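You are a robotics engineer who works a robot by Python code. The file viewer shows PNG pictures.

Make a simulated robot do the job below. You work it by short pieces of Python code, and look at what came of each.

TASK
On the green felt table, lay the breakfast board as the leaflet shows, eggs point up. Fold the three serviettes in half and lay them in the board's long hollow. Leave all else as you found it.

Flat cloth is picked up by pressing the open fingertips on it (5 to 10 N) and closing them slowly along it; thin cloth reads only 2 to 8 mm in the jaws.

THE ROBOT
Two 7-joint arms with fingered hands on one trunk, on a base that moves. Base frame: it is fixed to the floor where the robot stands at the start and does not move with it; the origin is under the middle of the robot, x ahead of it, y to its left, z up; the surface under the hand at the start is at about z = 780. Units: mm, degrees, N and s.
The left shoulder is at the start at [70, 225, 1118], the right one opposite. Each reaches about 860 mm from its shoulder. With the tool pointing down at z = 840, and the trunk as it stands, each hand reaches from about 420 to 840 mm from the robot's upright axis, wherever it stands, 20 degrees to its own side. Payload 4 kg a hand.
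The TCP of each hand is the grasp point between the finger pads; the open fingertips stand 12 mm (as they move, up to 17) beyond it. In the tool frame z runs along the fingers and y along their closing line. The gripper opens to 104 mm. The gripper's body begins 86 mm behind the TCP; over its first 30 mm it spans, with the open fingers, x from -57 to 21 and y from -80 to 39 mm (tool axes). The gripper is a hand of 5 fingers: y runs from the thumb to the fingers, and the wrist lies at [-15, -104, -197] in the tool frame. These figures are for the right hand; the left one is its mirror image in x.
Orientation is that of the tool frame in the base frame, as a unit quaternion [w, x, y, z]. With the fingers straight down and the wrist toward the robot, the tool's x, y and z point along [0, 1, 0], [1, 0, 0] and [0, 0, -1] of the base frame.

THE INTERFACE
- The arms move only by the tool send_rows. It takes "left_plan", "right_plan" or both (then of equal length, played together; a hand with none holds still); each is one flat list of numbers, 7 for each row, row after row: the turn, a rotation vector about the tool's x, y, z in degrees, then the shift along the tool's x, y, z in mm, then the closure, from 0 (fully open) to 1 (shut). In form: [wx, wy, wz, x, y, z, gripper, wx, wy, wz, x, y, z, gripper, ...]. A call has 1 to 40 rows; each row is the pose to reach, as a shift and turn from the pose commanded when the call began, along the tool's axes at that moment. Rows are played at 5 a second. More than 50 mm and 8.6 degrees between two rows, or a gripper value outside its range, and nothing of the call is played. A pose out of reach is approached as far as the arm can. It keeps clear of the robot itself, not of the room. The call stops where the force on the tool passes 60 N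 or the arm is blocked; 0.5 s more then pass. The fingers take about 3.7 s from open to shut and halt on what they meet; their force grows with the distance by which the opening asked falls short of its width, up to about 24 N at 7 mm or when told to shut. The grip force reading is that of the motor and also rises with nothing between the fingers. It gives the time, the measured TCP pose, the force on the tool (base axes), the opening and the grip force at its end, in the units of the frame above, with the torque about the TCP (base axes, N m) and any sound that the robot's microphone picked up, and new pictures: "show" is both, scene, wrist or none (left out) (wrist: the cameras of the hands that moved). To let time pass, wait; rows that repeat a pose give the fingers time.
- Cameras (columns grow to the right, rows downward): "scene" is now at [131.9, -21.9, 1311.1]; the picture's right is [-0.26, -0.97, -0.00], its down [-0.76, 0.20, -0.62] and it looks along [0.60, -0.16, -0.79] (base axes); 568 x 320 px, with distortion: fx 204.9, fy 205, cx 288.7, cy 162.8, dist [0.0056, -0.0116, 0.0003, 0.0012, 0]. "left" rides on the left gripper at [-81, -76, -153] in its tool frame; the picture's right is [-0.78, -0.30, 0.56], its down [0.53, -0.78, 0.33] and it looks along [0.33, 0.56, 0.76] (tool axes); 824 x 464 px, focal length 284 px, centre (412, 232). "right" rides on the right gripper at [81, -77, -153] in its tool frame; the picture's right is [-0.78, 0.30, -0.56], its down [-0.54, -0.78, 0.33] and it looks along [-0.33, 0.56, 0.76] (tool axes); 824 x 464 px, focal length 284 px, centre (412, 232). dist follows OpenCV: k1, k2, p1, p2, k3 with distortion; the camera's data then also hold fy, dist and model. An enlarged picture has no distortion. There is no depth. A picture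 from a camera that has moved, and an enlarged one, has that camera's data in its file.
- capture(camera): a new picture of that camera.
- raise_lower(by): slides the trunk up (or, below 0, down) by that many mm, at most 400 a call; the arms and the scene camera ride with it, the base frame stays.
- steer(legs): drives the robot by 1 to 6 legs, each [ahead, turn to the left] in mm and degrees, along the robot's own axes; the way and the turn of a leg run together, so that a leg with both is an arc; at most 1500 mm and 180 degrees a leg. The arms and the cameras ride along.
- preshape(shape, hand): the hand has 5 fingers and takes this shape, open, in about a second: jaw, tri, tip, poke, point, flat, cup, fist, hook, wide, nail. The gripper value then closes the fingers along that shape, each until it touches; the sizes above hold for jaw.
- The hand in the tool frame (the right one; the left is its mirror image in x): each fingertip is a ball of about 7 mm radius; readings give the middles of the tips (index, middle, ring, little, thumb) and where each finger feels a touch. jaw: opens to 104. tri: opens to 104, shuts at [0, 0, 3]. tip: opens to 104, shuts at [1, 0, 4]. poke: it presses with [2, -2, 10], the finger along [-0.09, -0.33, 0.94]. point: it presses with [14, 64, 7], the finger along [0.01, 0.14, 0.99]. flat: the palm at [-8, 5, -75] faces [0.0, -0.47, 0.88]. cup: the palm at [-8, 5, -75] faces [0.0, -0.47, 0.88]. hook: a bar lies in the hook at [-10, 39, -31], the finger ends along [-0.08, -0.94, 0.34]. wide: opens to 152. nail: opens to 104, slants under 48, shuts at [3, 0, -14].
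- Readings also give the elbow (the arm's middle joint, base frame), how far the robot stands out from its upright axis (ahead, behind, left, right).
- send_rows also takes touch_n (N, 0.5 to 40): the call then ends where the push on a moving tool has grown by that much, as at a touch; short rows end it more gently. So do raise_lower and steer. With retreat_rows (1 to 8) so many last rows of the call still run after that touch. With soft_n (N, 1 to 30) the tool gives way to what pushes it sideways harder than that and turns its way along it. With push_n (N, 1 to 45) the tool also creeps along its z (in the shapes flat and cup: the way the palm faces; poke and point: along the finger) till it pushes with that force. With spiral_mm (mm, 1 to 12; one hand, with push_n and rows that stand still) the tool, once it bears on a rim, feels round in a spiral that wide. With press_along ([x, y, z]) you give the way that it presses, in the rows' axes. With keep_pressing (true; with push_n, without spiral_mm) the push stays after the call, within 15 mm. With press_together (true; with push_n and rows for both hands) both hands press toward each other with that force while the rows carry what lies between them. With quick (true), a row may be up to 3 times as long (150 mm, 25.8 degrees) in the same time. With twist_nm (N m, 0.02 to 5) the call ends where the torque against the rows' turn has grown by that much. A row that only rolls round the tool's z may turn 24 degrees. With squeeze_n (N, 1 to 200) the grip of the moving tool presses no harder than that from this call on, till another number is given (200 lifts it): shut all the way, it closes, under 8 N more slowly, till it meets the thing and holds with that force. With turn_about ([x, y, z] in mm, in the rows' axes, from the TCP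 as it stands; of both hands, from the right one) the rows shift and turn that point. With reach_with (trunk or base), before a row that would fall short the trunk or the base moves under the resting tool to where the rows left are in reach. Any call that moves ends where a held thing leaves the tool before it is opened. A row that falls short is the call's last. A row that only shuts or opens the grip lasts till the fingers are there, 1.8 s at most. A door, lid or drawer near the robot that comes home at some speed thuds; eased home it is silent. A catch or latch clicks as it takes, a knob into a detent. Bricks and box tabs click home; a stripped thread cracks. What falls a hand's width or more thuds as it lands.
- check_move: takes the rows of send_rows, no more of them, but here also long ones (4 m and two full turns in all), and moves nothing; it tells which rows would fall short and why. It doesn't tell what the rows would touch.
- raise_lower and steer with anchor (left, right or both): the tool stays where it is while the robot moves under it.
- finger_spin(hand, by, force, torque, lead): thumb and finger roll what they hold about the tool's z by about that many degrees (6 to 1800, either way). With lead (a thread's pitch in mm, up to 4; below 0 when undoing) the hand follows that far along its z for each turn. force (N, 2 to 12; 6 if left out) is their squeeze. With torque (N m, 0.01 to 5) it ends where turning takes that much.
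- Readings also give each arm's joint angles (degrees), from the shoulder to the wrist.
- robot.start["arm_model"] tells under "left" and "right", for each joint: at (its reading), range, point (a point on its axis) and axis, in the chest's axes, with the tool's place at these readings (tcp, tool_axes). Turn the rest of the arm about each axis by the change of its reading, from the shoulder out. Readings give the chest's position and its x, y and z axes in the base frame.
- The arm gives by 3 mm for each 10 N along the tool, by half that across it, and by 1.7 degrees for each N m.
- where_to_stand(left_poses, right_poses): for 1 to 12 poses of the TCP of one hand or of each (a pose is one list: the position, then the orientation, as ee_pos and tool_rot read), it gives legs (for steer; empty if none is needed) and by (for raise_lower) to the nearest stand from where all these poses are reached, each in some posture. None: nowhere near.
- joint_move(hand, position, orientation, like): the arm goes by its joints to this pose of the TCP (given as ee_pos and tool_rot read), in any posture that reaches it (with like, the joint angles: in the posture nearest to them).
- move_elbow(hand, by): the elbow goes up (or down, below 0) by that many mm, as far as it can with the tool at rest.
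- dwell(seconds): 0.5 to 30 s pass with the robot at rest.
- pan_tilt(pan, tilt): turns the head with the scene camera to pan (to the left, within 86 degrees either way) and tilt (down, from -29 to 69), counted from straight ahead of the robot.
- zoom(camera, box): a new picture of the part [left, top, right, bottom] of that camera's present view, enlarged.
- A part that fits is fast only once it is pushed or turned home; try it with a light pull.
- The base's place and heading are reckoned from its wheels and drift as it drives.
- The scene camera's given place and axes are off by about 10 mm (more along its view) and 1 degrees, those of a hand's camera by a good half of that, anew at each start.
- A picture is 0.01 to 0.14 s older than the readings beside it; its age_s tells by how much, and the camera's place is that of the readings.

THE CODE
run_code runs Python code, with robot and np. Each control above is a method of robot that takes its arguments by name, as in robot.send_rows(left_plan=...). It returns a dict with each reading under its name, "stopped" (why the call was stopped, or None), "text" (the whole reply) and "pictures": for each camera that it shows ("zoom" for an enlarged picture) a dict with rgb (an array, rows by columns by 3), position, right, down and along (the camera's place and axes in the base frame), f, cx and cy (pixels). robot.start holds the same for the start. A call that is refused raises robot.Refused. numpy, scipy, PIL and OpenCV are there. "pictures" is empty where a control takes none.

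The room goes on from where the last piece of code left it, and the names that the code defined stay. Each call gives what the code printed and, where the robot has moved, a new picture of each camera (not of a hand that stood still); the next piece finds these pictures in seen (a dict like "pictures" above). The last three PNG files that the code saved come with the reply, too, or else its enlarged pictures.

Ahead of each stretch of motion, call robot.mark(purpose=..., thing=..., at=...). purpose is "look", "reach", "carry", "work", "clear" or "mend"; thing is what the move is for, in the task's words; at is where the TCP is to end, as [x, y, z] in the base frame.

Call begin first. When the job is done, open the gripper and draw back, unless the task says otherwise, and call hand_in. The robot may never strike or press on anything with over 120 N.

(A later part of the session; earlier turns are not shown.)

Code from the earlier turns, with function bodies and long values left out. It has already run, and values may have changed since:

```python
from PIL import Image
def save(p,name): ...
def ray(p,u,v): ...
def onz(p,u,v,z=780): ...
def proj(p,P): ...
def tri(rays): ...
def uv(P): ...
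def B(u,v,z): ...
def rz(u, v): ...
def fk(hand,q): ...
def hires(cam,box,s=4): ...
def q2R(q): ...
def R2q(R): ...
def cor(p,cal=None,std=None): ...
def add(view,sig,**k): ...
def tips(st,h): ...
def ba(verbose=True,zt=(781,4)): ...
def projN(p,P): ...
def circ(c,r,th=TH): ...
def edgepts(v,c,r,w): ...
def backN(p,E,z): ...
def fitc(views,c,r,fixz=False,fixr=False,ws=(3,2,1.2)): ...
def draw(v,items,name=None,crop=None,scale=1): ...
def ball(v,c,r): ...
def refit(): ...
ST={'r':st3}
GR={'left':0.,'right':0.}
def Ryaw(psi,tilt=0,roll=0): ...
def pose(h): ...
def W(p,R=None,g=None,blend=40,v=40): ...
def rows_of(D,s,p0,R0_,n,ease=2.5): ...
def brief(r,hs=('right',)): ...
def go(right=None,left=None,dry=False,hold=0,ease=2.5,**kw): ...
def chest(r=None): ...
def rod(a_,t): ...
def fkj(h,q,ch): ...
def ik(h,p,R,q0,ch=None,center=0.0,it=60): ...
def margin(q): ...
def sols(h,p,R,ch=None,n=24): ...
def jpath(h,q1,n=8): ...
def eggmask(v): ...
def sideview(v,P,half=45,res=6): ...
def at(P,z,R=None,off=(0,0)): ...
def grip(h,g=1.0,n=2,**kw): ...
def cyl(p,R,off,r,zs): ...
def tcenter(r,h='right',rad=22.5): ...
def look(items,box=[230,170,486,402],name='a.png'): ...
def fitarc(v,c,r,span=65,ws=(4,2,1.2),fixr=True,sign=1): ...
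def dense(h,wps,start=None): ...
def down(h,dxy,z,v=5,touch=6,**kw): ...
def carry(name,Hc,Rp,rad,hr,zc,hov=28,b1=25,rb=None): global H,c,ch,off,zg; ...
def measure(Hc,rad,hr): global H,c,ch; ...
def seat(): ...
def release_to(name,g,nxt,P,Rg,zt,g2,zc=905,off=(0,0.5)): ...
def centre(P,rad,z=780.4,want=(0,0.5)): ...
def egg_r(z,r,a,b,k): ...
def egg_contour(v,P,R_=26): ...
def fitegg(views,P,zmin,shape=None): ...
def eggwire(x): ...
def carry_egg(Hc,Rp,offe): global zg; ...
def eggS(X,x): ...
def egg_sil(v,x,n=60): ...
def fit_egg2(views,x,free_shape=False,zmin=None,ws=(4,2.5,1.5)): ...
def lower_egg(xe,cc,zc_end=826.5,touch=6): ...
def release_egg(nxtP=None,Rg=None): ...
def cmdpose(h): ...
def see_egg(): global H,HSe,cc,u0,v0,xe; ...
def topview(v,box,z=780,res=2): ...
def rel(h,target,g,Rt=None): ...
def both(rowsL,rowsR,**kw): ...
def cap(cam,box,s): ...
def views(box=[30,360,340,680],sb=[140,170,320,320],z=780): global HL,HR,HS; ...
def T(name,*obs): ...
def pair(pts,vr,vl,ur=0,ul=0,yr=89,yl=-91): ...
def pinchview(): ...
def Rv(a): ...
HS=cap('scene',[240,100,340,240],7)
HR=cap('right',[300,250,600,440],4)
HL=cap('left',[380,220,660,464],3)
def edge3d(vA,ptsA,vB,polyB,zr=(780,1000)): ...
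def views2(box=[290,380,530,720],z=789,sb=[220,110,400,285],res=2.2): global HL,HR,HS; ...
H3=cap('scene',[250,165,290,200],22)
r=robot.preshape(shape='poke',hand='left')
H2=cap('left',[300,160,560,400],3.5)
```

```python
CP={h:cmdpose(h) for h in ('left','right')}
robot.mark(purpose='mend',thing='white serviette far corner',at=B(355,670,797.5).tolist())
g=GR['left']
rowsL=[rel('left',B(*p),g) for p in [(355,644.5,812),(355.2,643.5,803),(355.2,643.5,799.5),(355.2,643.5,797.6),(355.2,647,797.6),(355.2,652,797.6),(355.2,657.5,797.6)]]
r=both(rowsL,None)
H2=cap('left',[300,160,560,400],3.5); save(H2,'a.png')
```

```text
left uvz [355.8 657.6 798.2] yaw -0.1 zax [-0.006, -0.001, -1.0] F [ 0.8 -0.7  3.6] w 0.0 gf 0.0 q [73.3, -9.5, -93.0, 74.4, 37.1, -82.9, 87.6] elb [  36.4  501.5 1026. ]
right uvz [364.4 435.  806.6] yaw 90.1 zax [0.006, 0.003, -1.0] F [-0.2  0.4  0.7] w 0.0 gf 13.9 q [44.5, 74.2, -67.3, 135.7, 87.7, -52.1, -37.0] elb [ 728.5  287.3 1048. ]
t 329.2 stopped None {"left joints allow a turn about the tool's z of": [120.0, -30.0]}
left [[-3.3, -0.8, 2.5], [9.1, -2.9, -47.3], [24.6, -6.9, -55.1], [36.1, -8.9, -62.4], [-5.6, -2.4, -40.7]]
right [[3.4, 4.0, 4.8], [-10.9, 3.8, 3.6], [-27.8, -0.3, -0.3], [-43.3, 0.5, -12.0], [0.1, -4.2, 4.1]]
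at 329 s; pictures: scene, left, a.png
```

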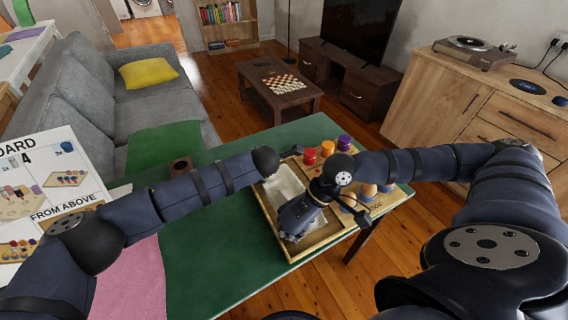

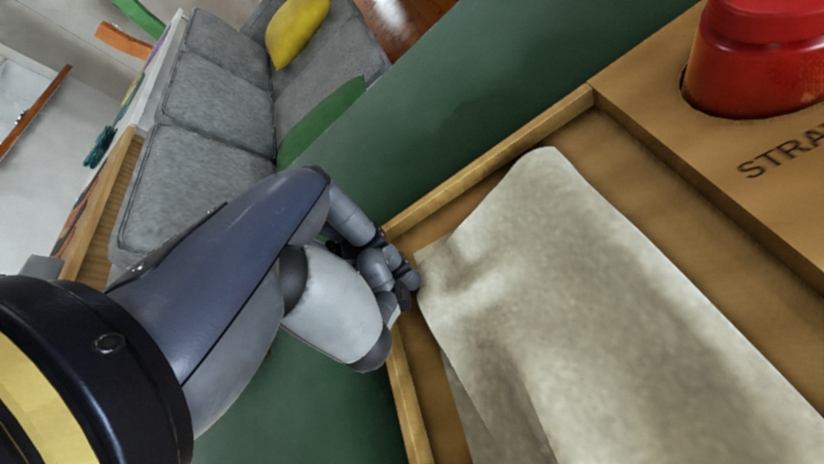

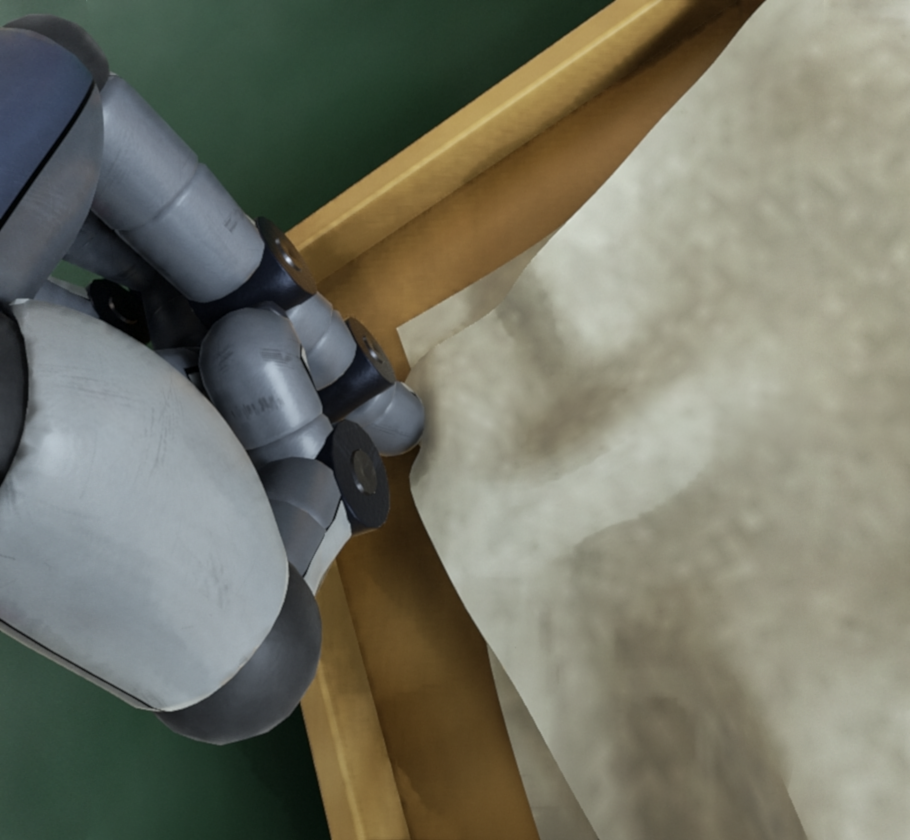

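```python
CP={h:cmdpose(h) for h in ('left','right')}
g=GR['left']
rowsL=[rel('left',B(*p),g) for p in [(355.5,661,797.6),(356,665,797.6),(356.3,669,797.6),(356.3,669,799),(356.3,669,805)]]
rowsR=[rel('right',B(*p),gg) for p,gg in [((364,434.5,805),1.0),((363,434.5,803.5),0.93),((363,434.5,803.5),0.86),((363,434.5,804),0.80),((363,434.5,807),0.78)]]
r=both(rowsL,rowsR)
robot.mark(purpose='clear',thing='white serviette',at=B(300,470,880).tolist())
r=go(left=[W(B(354,667,850),blend=25,v=30),W(B(250,640,900),v=35)],right=[W(B(363,436,850),g=0.75,blend=20,v=30),W(B(345,470,900),g=0.6,v=30)])
views2()
```

```text
left uvz [356.8 669.1 804.8] yaw -0.1 zax [-0.003, -0.0, -1.0] F [-0.2  0.4 -0.1] w 0.0 gf 0.0 q [73.9, -10.0, -92.0, 72.2, 37.6, -82.1, 85.7] elb [  39.3  502.3 1029. ]
right uvz [363.1 433.7 806.5] yaw 90.1 zax [0.006, 0.003, -1.0] F [0.6 1.7 0. ] w 20.2 gf 0.0 q [44.4, 74.1, -67.3, 136.0, 87.3, -52.1, -36.6] elb [ 728.5  287.3 1047. ]
t 330.7 stopped None {"left joints allow a turn about the tool's z of": [120.0, -20.0], "right joints allow a turn about the tool's z of": [20.0, -50.0]}
left [[-2.3, 1.7, 3.3], [9.1, -2.9, -47.3], [24.6, -6.9, -55.1], [36.1, -8.9, -62.4], [-5.6, -2.4, -40.7]]
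right [[6.7, 17.7, 4.0], [-11.1, 19.3, 4.0], [-27.8, 18.8, -0.2], [-42.5, 20.9, -12.3], [-0.5, -18.5, 3.1]]
right uvz [345.  469.7 899.8] yaw 90.1 zax [-0.001, -0.004, -1.0] F [ 1.3  1.8 -1.5] w 39.3 gf 0.0 q [60.4, 68.4, -61.7, 134.0, 100.2, -64.7, -29.3] elb [ 715.8  330.5 1059. ]
left uvz [250.8 639.6 900.1] yaw -0.1 zax [-0.003, -0.0, -1.0] F [0.7 2.4 2.1] w 0.0 gf 0.0 q [82.1, 9.6, -85.5, 101.6, 45.9, -94.0, 87.3] elb [ -73.5  517.6 1075. ]
t 332.8 stopped None {"left joints allow a turn about the tool's z of": [190.0, -110.0], "right joints allow a turn about the tool's z of": [20.0, -100.0]}
at 333 s; pictures: scene, right, left, a.png, b.png
```

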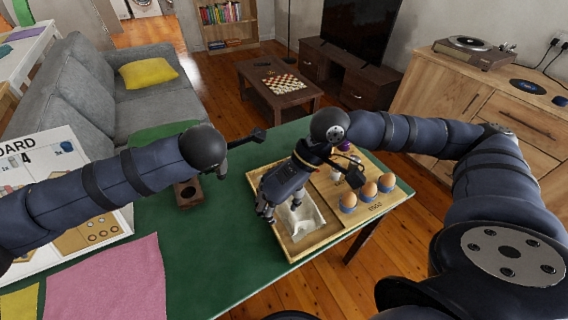

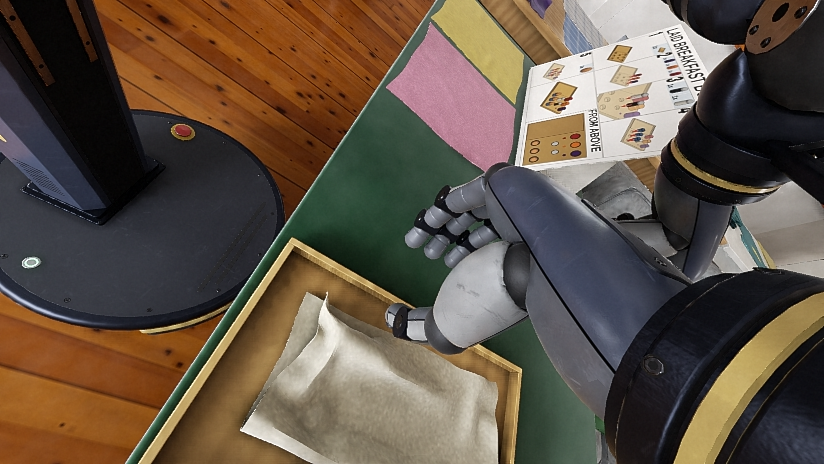

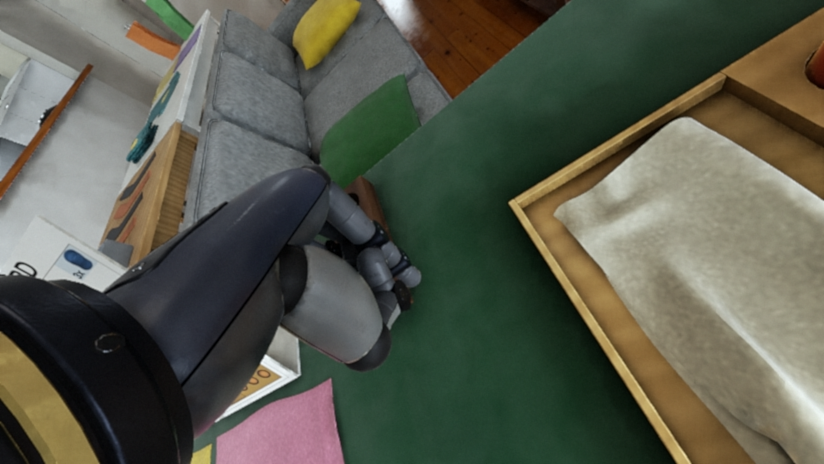

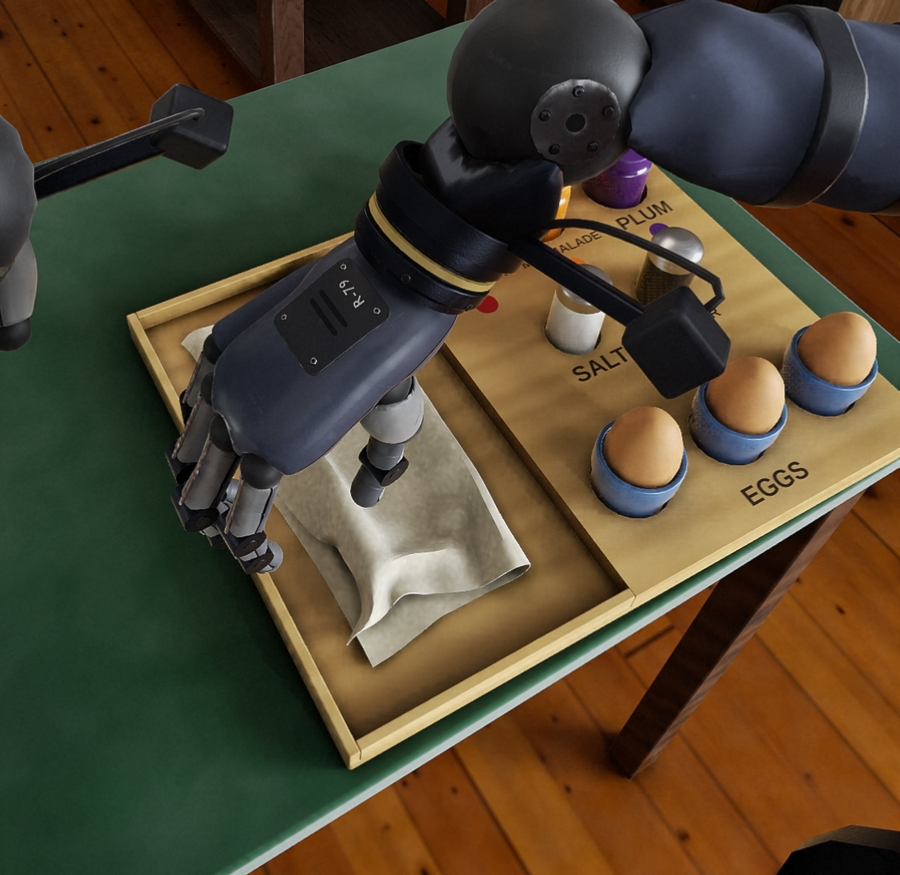

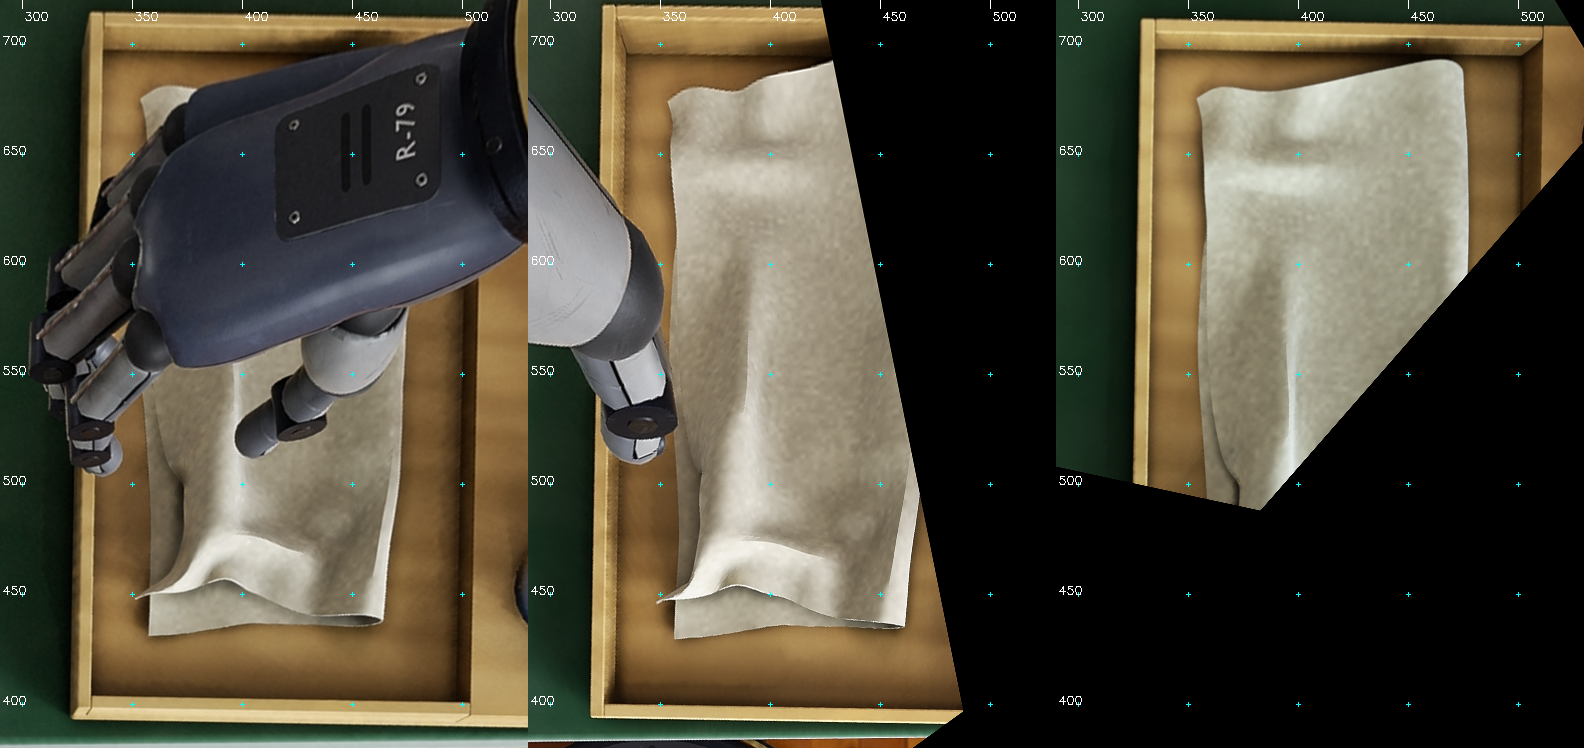

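```python
HRw=cap('right',[360,0,560,200],4.5); save(HRw,'a.png')
Image.fromarray(topview(HRw,[-500,360,80,680],z=780.5,res=2)).save('b.png')
r=robot.preshape(shape='jaw',hand='left'); ST['r']=r; GR['left']=0.0; brief(r,['left'])
RP=Ryaw(90,-2.5); LP=Ryaw(0,-2.5)
c=go(right=[W(B(200,490,880),Ryaw(90),0.52,blend=80),W(B(-120,425,860),RP,0.52,blend=40),W(B(-168,408,825),RP,0.52,v=25)],
     left=[W(B(100,610,890),Ryaw(0),0.3,blend=80),W(B(-160,603,860),LP,0.52,blend=30),W(B(-184,605,825),LP,0.52,v=25)],dry=True)
```

```text
left uvz [250.3 639.8 899.9] yaw -0.1 zax [-0.006, -0.001, -1.0] F [1.  2.  2.3] w 98.2 gf 0.1 q [82.1, 9.6, -85.5, 101.6, 45.9, -94.0, 87.2] elb [ -73.5  517.6 1075. ]
t 333.7 stopped None {}
17 right hand would fall short: row 14, 15, 16, 17 (row 14: the arm would meet the robot's body; short by 13.0 mm and 0.0 degrees; no clear posture reaches the last pose from here; it does with the tool turned by [26.0, 15.0, -1.0] degrees about the base axes; with reach_with the robot looks for a place from which the rows are in reach)
left fingertips at the last pose, as now bent (base frame): [[684.0, 2.0, 819.0], [688.0, 18.0, 818.0], [687.0, 34.0, 821.0], [690.0, 50.0, 839.0], [577.0, 36.0, 824.0]]
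right fingertips at the last pose, as now bent (base frame): [[439.0, 85.0, 818.0], [455.0, 81.0, 819.0], [472.0, 77.0, 823.0], [487.0, 75.0, 835.0], [430.0, 30.0, 823.0]]
at 334 s; pictures: scene, left, a.png, b.png
```

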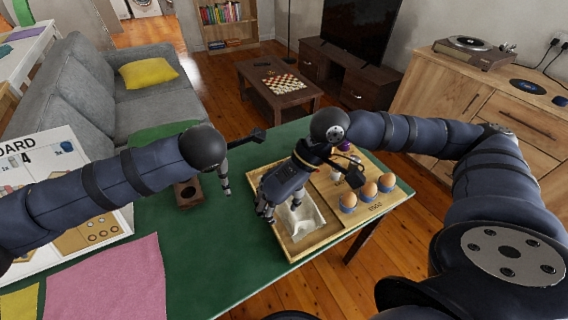

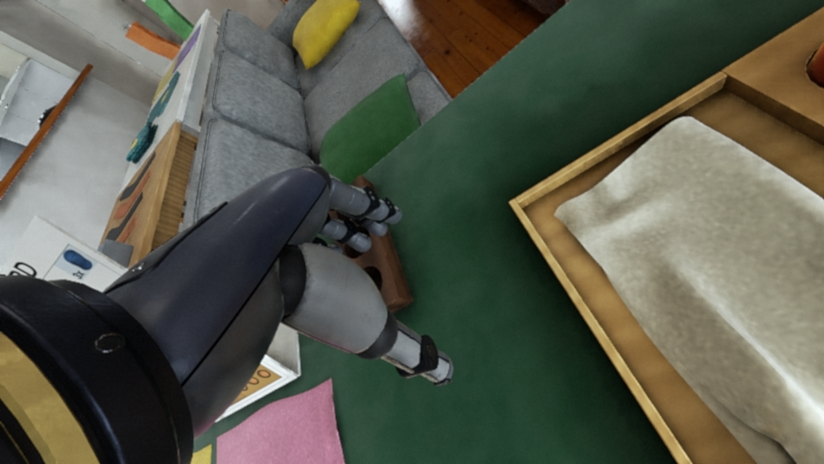

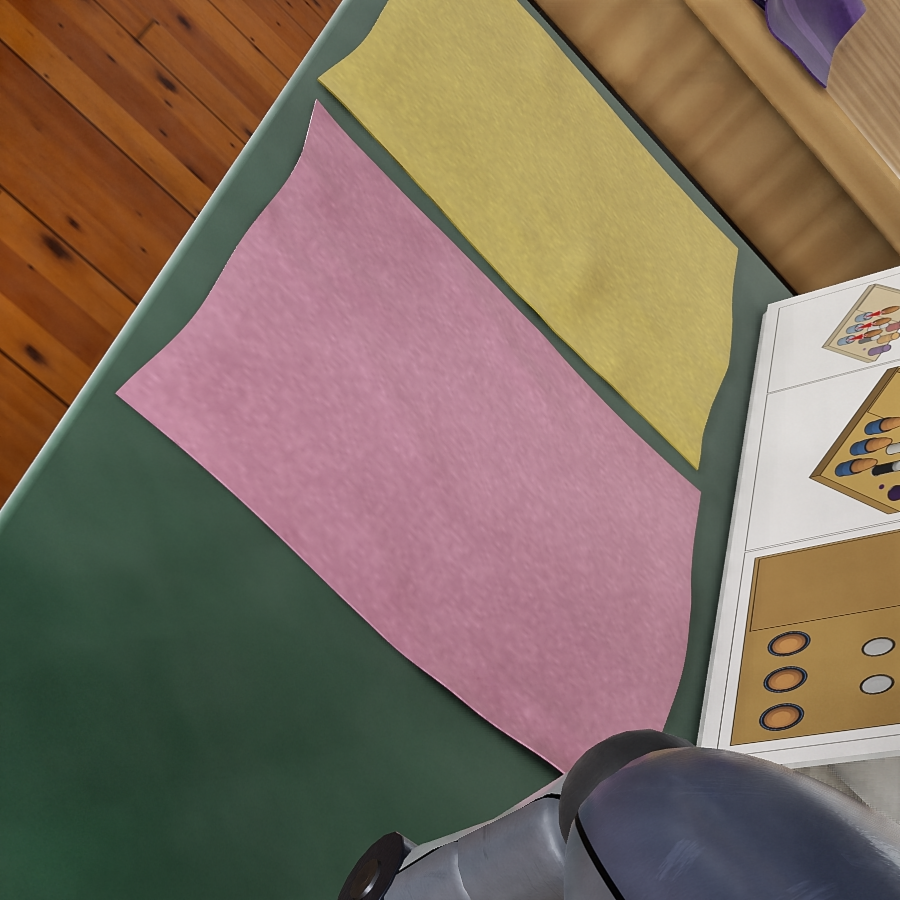

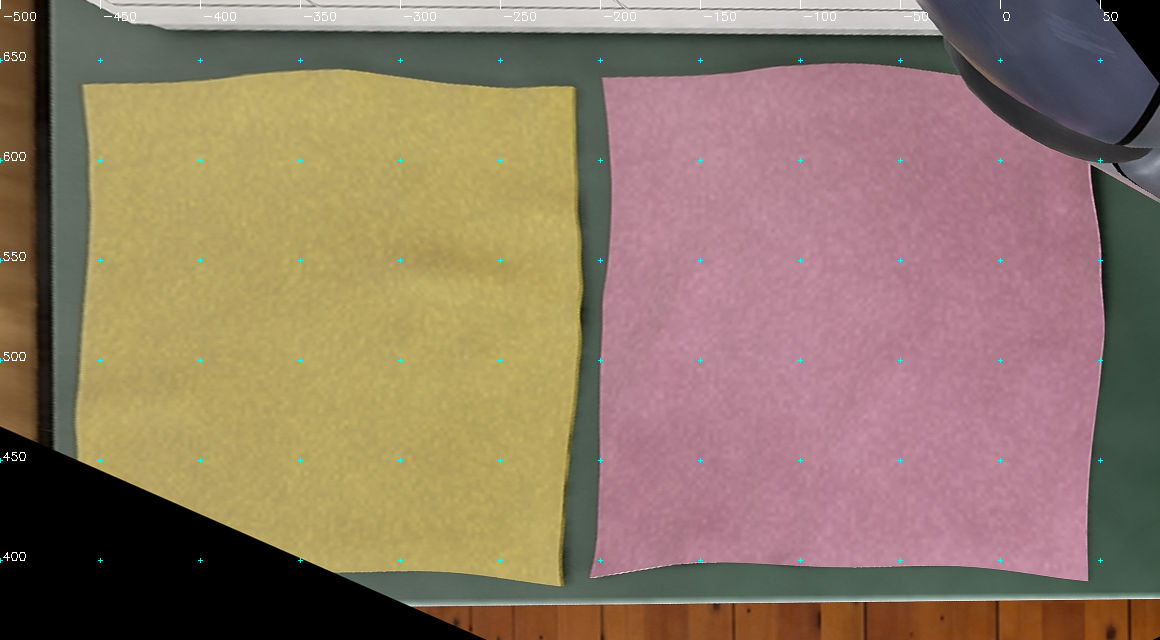

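```python
def chk(right=None,left=None):
    c=go(right=right,left=left,dry=True) if False else None
    pl={h:dense(h,w) for h,w in (('right',right),('left',left)) if w}
    n=min(40,max(2,int(np.ceil(max(v[1][-1] for v in pl.values())+2.5))))
    args={h+'_plan':[round(float(x),3) for x in rows_of(*v,n,2.5).ravel()] for h,v in pl.items()}
    c=robot.check_move(**args); t=[l for l in c['text'].split('\n') if 'fingertips at' not in l]
    print(n,' | '.join(t)); return c
print('A right only, left far away')
chk(right=[W(B(200,490,880),Ryaw(90),0.52,blend=80),W(B(-120,425,860),RP,0.52,blend=40),W(B(-168,408,793),RP,0.52,v=25)],
    left=[W(B(100,610,950),Ryaw(0),0.3,blend=80),W(B(-400,500,950),LP,0.52,blend=30)])
print('B mirrored')
LM=Ryaw(-90,-2.5); RM=Ryaw(0,-2.5)
chk(right=[W(B(200,560,880),Ryaw(45),0.52,blend=80),W(B(24,605,850),RM,0.52,blend=30),W(B(24,605,793),RM,0.52,v=25)],
    left=[W(B(60,520,900),Ryaw(-45),0.3,blend=80),W(B(6,408,850),LM,0.52,blend=30),W(B(6,408,793),LM,0.52,v=25)])
for yw in (75,60,45):
    print('C yaw',yw)
    Rq=Ryaw(yw,-2.5)
    chk(right=[W(B(200,490,880),Ryaw(90),0.52,blend=80),W(B(-120,425,860),Rq,0.52,blend=40),W(B(-168,400,793),Rq,0.52,v=25)],
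     left=[W(B(100,610,890),Ryaw(0),0.3,blend=80),W(B(-160,603,860),LP,0.52,blend=30),W(B(-184,605,793),LP,0.52,v=25)])
for yw in (100,110,125):
    print('D yaw',yw)
    Rq=Ryaw(yw,-2.5)
    chk(right=[W(B(200,490,880),Ryaw(90),0.52,blend=80),W(B(-120,425,860),Rq,0.52,blend=40),W(B(-168,415,793),Rq,0.52,v=25)],
     left=[W(B(100,610,890),Ryaw(0),0.3,blend=80),W(B(-160,603,860),LP,0.52,blend=30),W(B(-184,605,793),LP,0.52,v=25)])
```

```text
A right only, left far away
21 right hand would fall short: row 17, 18, 19, 20, 21 (row 17: the arm would meet the robot's body; short by 18.0 mm and 0.0 degrees; no clear posture reaches the last pose from here; it does with the tool turned by [26.0, 15.0, -1.0] degrees about the base axes; with reach_with the robot looks for a place from which the rows are in reach)
B mirrored
19 every row is in reach
C yaw 75
18 right hand would fall short: row 14, 15, 16, 17, 18 (row 14: the arm would meet the robot's body; short by 13.0 mm and 0.0 degrees; no clear posture reaches the last pose from here; it does with the tool turned by [29.0, 8.0, -1.0] degrees about the base axes; with reach_with the robot looks for a place from which the rows are in reach)
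C yaw 60
18 right hand would fall short: row 14, 15, 16, 17, 18 (row 14: the arm would meet the robot's body; short by 25.0 mm and 1.0 degrees; no clear posture reaches the last pose from here; it does with the tool turned by [30.0, 0.0, -1.0] degrees about the base axes; with reach_with the robot looks for a place from which the rows are in reach)
C yaw 45
18 right hand would fall short: row 13, 14, 15, 16, 17, 18 (row 13: the arm would meet the robot's body; short by 11.0 mm and 1.0 degrees; no clear posture reaches the last pose from here; with reach_with the robot looks for a place from which the rows are in reach)
D yaw 100
18 right hand would fall short: row 14, 15, 16, 17, 18 (row 14: the arm would meet the robot's body; short by 5.0 mm and 0.0 degrees; no clear posture reaches the last pose from here; it does with the tool turned by [30.0, -3.0, 0.0] degrees about the base axes; with reach_with the robot looks for a place from which the rows are in reach)
D yaw 110
18 right hand would fall short: row 14, 15, 16, 17, 18 (row 14: the arm would meet the robot's body; short by 9.0 mm and 0.0 degrees; no clear posture reaches the last pose from here; it does with the tool turned by [30.0, 3.0, 0.0] degrees about the base axes; with reach_with the robot looks for a place from which the rows are in reach)
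D yaw 125
18 right hand would fall short: row 14, 15, 16, 17, 18 (row 14: the arm would meet the robot's body; short by 24.0 mm and 2.0 degrees; no clear posture reaches the last pose from here; it does with the tool turned by [27.0, -13.0, 1.0] degrees about the base axes; with reach_with the robot looks for a place from which the rows are in reach)
at 334 s; pictures: scene
```

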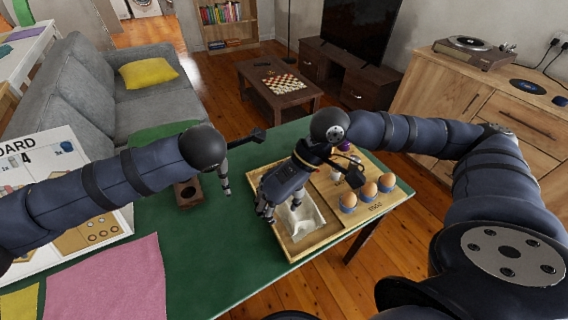

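```python
LM=Ryaw(-90,-4); RM=Ryaw(0,-4)
G0=0.58
robot.mark(purpose='reach',thing='pink serviette',at=B(8,404,812).tolist())
r=go(right=[W(B(200,560,885),Ryaw(45),0.58,blend=80),W(B(40,600,860),RM,G0,blend=30),W(B(27,606,812),RM,G0,v=25)],
    left=[W(B(70,520,895),Ryaw(-50),0.35,blend=80),W(B(10,415,860),LM,G0,blend=30),W(B(8,404,812),LM,G0,v=25)])
for h in ('left','right'): print(h,[uv(t) for t in tips(r,h)])
def views3(box,z=780.5,res=2.2,sb=None):
    global HS,HR,HL
    HR=cap('right',[150,100,620,464],2); HL=cap('left',[204,100,674,464],2)
    vs=[HR,HL]
    if sb: HS=cap('scene',sb,5); save(HS,'a.png'); vs=[HS]+vs
    Image.fromarray(np.hstack([topview(v,box,z=z,res=res) for v in vs])).save('b.png')
views3([-120,360,100,680],sb=[20,170,220,320])
```

```text
right uvz [ 26.2 605.9 811.6] yaw -0.1 zax [0.004, -0.071, -0.997] F [ 0.2  1.3 -0.5] w 40.6 gf 0.0 q [70.3, -7.2, -88.0, 84.1, 37.2, -93.0, 89.9] elb [ 351.2  505.1 1010. ]
left uvz [  7.9 404.1 811.7] yaw -89.9 zax [-0.066, -0.001, -0.998] F [1.4 1.  1.8] w 44.1 gf 0.0 q [68.9, 76.7, -93.5, 140.5, 85.7, -49.4, -32.9] elb [-350.   274.8 1083. ]
t 337.8 stopped None {"left joints allow a turn about the tool's z of": [40.0, -10.0], "right joints allow a turn about the tool's z of": [30.0, -140.0]}
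left [array([ 36.7, 398.1, 805.6]), array([ 36.4, 414.8, 806. ]), array([ 37.7, 431. , 809.2]), array([ 39.7, 446.5, 822. ]), array([-21.9, 403.9, 809.8])]
right [array([ 19.9, 634. , 804.1]), array([ 37.4, 633.3, 805.3]), array([ 54.1, 634.5, 809.8]), array([ 69.5, 638. , 821.6]), array([ 27.3, 576.8, 811.2])]
at 338 s; pictures: scene, right, left, a.png, b.png
```

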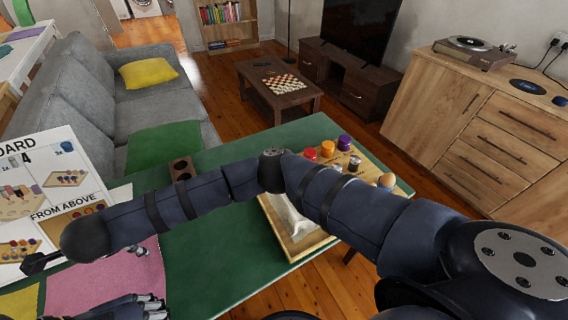

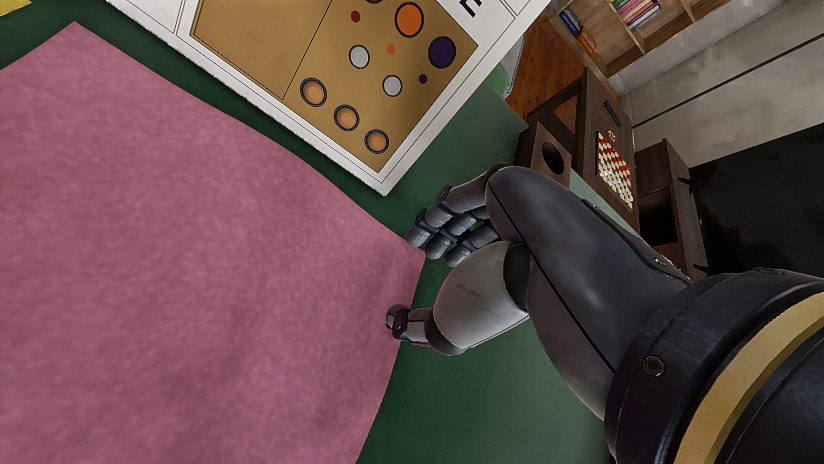

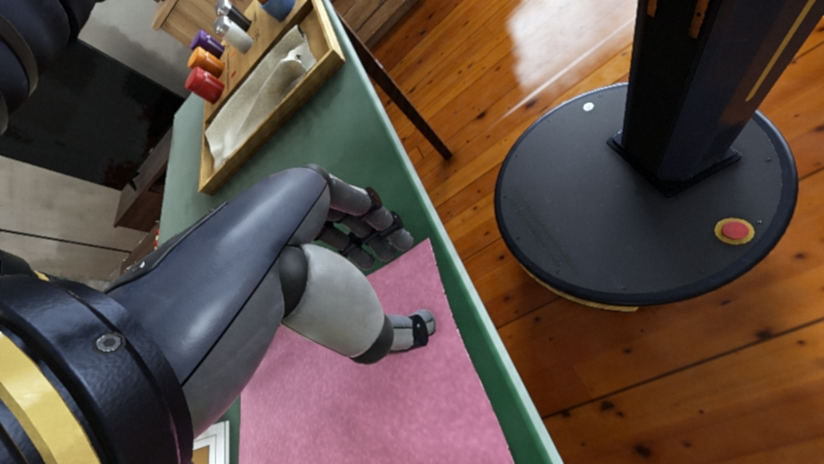

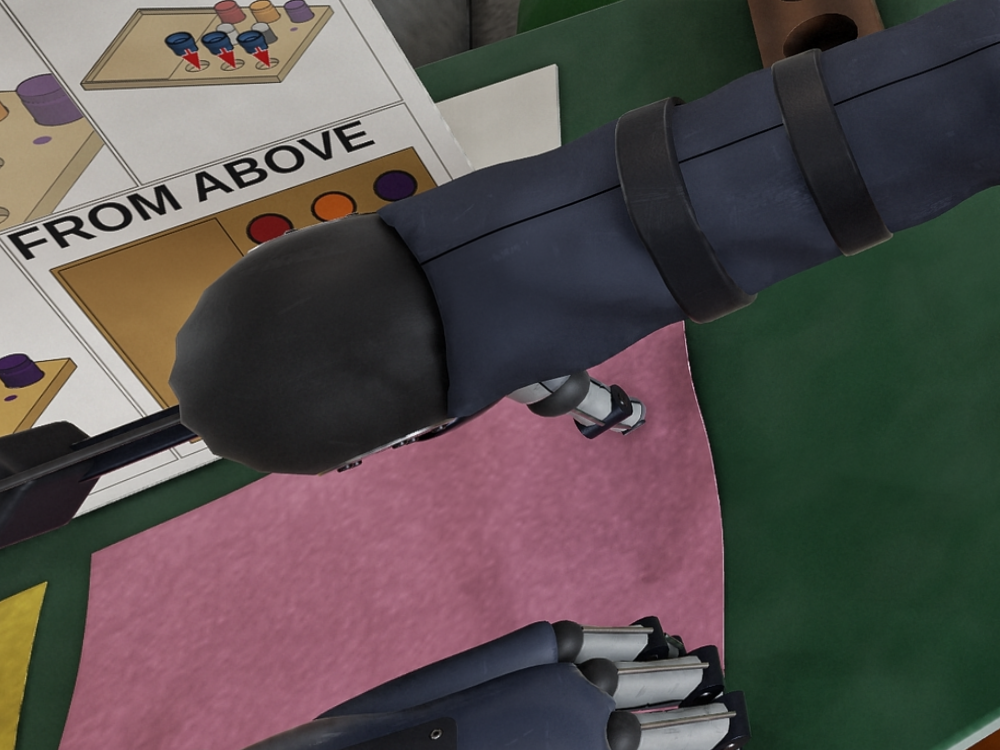

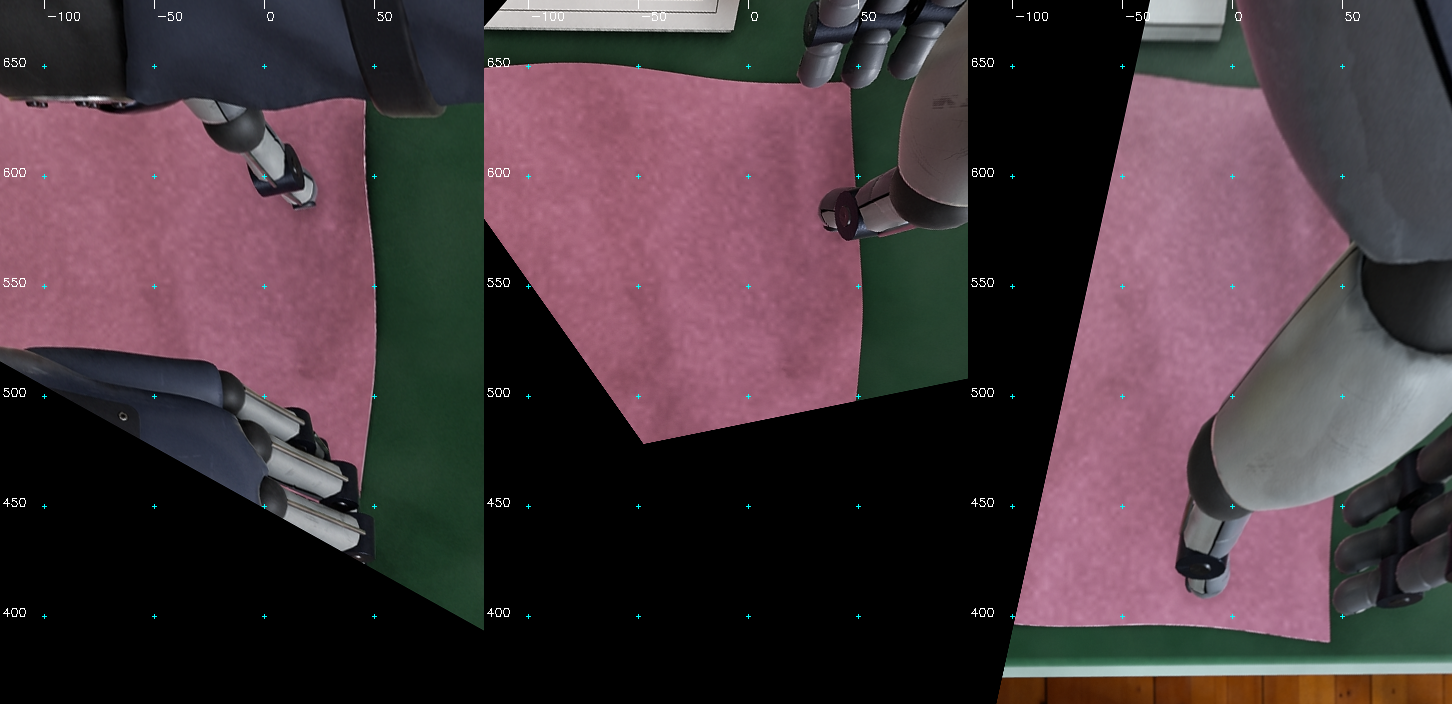

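```python
CP={h:cmdpose(h) for h in ('left','right')}
robot.mark(purpose='reach',thing='pink serviette',at=B(-7,404,792.5).tolist())
ZC=792.5
seq=[(0,803),(0,796.5),(0,793.5),(0,ZC),(4,ZC),(8,ZC),(12,ZC),(16,ZC)]
rowsL=[rel('left',B(9-s,404,z),G0) for s,z in seq]
rowsR=[rel('right',B(27,608-s,z),G0) for s,z in seq]
r=both(rowsL,rowsR)
def pv2():
    H1=cap('left',[340,190,500,370],4.5); H2=cap('right',[324,190,484,370],4.5)
    Image.fromarray(np.hstack([H1['rgb'],H2['rgb']])).save('a.png')
pv2()
```

```text
left uvz [ -4.6 403.7 793.7] yaw -89.9 zax [-0.059, 0.0, -0.998] F [3.1 0.5 4.5] w 44.3 gf 0.1 q [68.9, 78.5, -97.7, 138.3, 86.2, -46.1, -38.3] elb [-352.5  264.8 1086. ]
right uvz [ 27.7 592.6 794. ] yaw -0.0 zax [0.001, -0.064, -0.998] F [1.5 2.1 2.8] w 43.4 gf 0.1 q [68.0, -7.0, -89.6, 85.6, 34.7, -93.1, 91.9] elb [352.5 500.3 997. ]
t 339.8 stopped None {"left joints allow a turn about the tool's z of": [50.0, -10.0], "right joints allow a turn about the tool's z of": [30.0, -150.0]}
left [[-6.0, 29.2, 4.2], [10.7, 28.8, 3.8], [26.9, 29.9, 0.5], [42.4, 31.1, -12.4], [-0.2, -29.6, 3.9]]
right [[5.5, 28.6, 3.9], [-10.9, 27.7, 2.7], [-27.9, 28.7, -0.1], [-43.3, 31.3, -12.1], [-1.1, -29.0, 2.5]]
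at 340 s; pictures: scene, right, left, a.png
```

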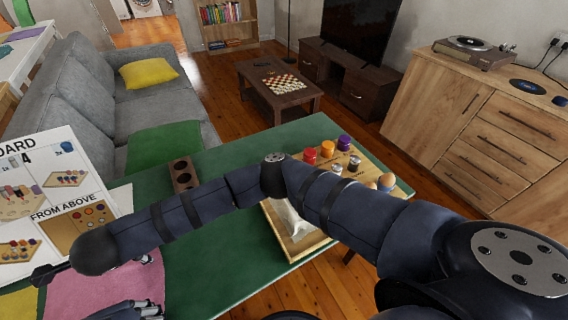

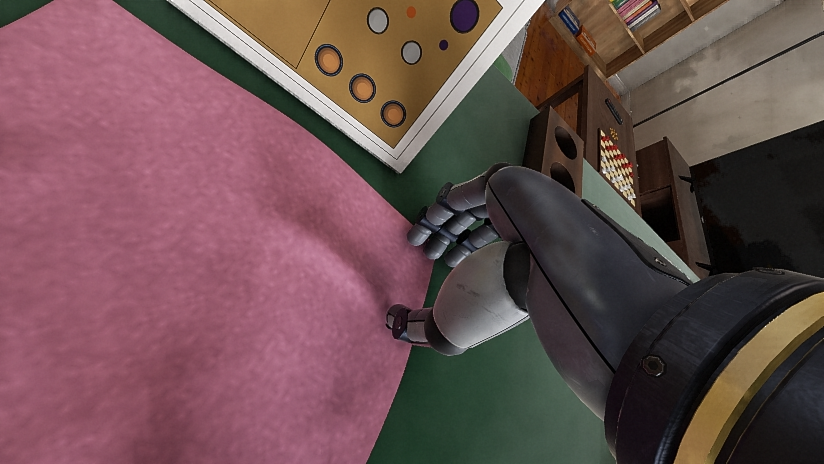

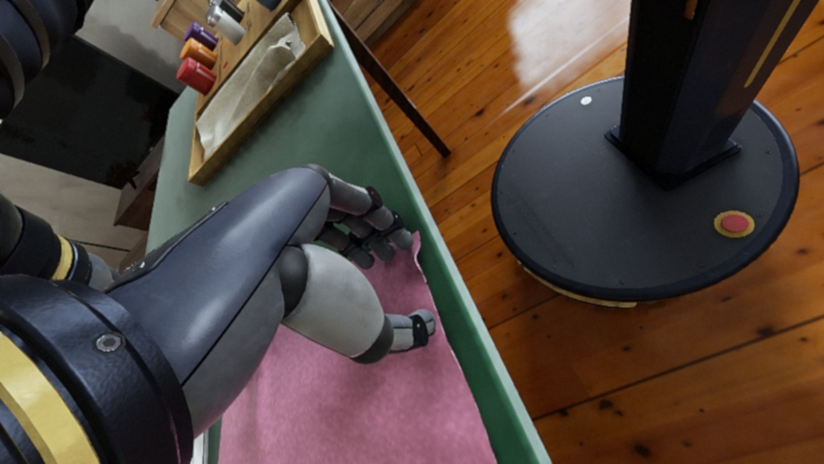

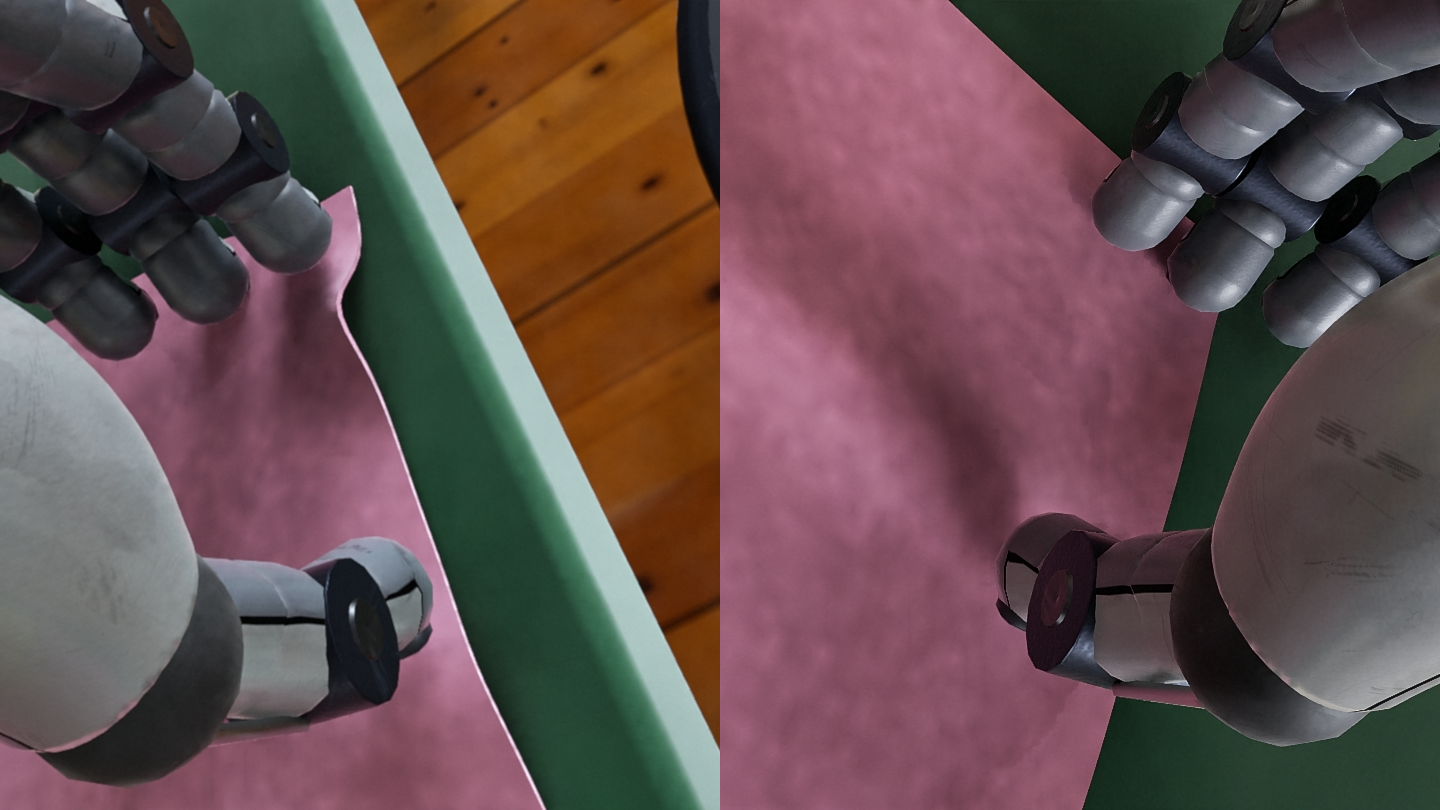

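```python
views3([-220,360,100,680],res=1.7,sb=[20,170,220,320])
```

```text
at 340 s; pictures: a.png, b.png
```

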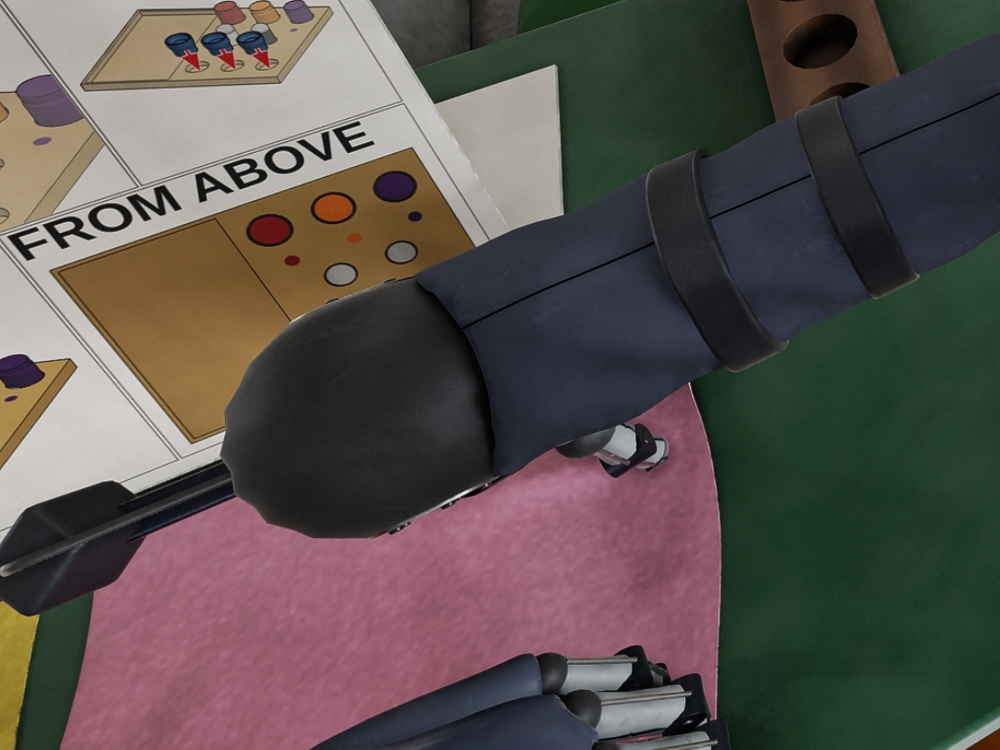

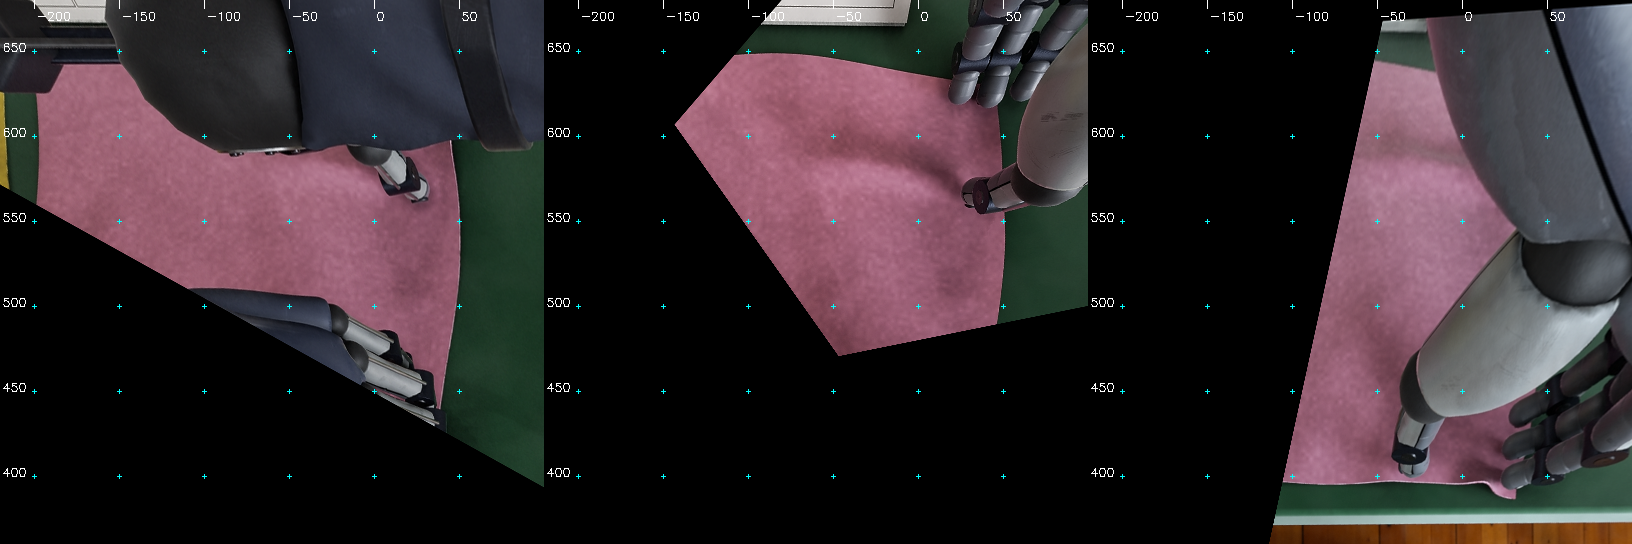

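```python
CP={h:cmdpose(h) for h in ('left','right')}
seq=[(17.7,792.4,0.613),(19.4,792.2,0.647),(21,792.1,0.68),(21,792.1,0.68)]
rowsL=[rel('left',B(9-s+(s-16)*0.5,404,z),g) for s,z,g in seq]
rowsR=[rel('right',B(27,608-s,z),g) for s,z,g in seq]
r=both(rowsL,rowsR)
pv2()
```

```text
left uvz [ -7.9 404.1 793.7] yaw -90.1 zax [-0.062, -0.0, -0.998] F [1.6 1.4 5.4] w 33.3 gf 0.1 q [68.9, 78.8, -97.6, 138.1, 86.6, -46.5, -38.8] elb [-353.2  263.6 1087.1]
right uvz [ 27.7 588.8 794.6] yaw -0.1 zax [0.001, -0.061, -0.998] F [-0.8  4.3  3.9] w 33.4 gf 5.8 q [67.8, -6.9, -89.6, 86.5, 34.4, -93.7, 92.5] elb [352.5 500.3 997. ]
t 341.2 stopped None {"left joints allow a turn about the tool's z of": [50.0, -20.0], "right joints allow a turn about the tool's z of": [30.0, -150.0]}
left [[-5.6, 23.8, 3.9], [10.4, 24.6, 3.1], [28.2, 22.3, 0.9], [42.9, 23.6, -12.0], [0.3, -21.5, 3.2]]
right [[5.5, 28.6, 3.9], [-11.7, 21.7, 4.3], [-27.2, 21.8, 0.2], [-43.3, 24.8, -11.6], [0.1, -22.2, 3.4]]
at 342 s; pictures: scene, right, left, a.png
```

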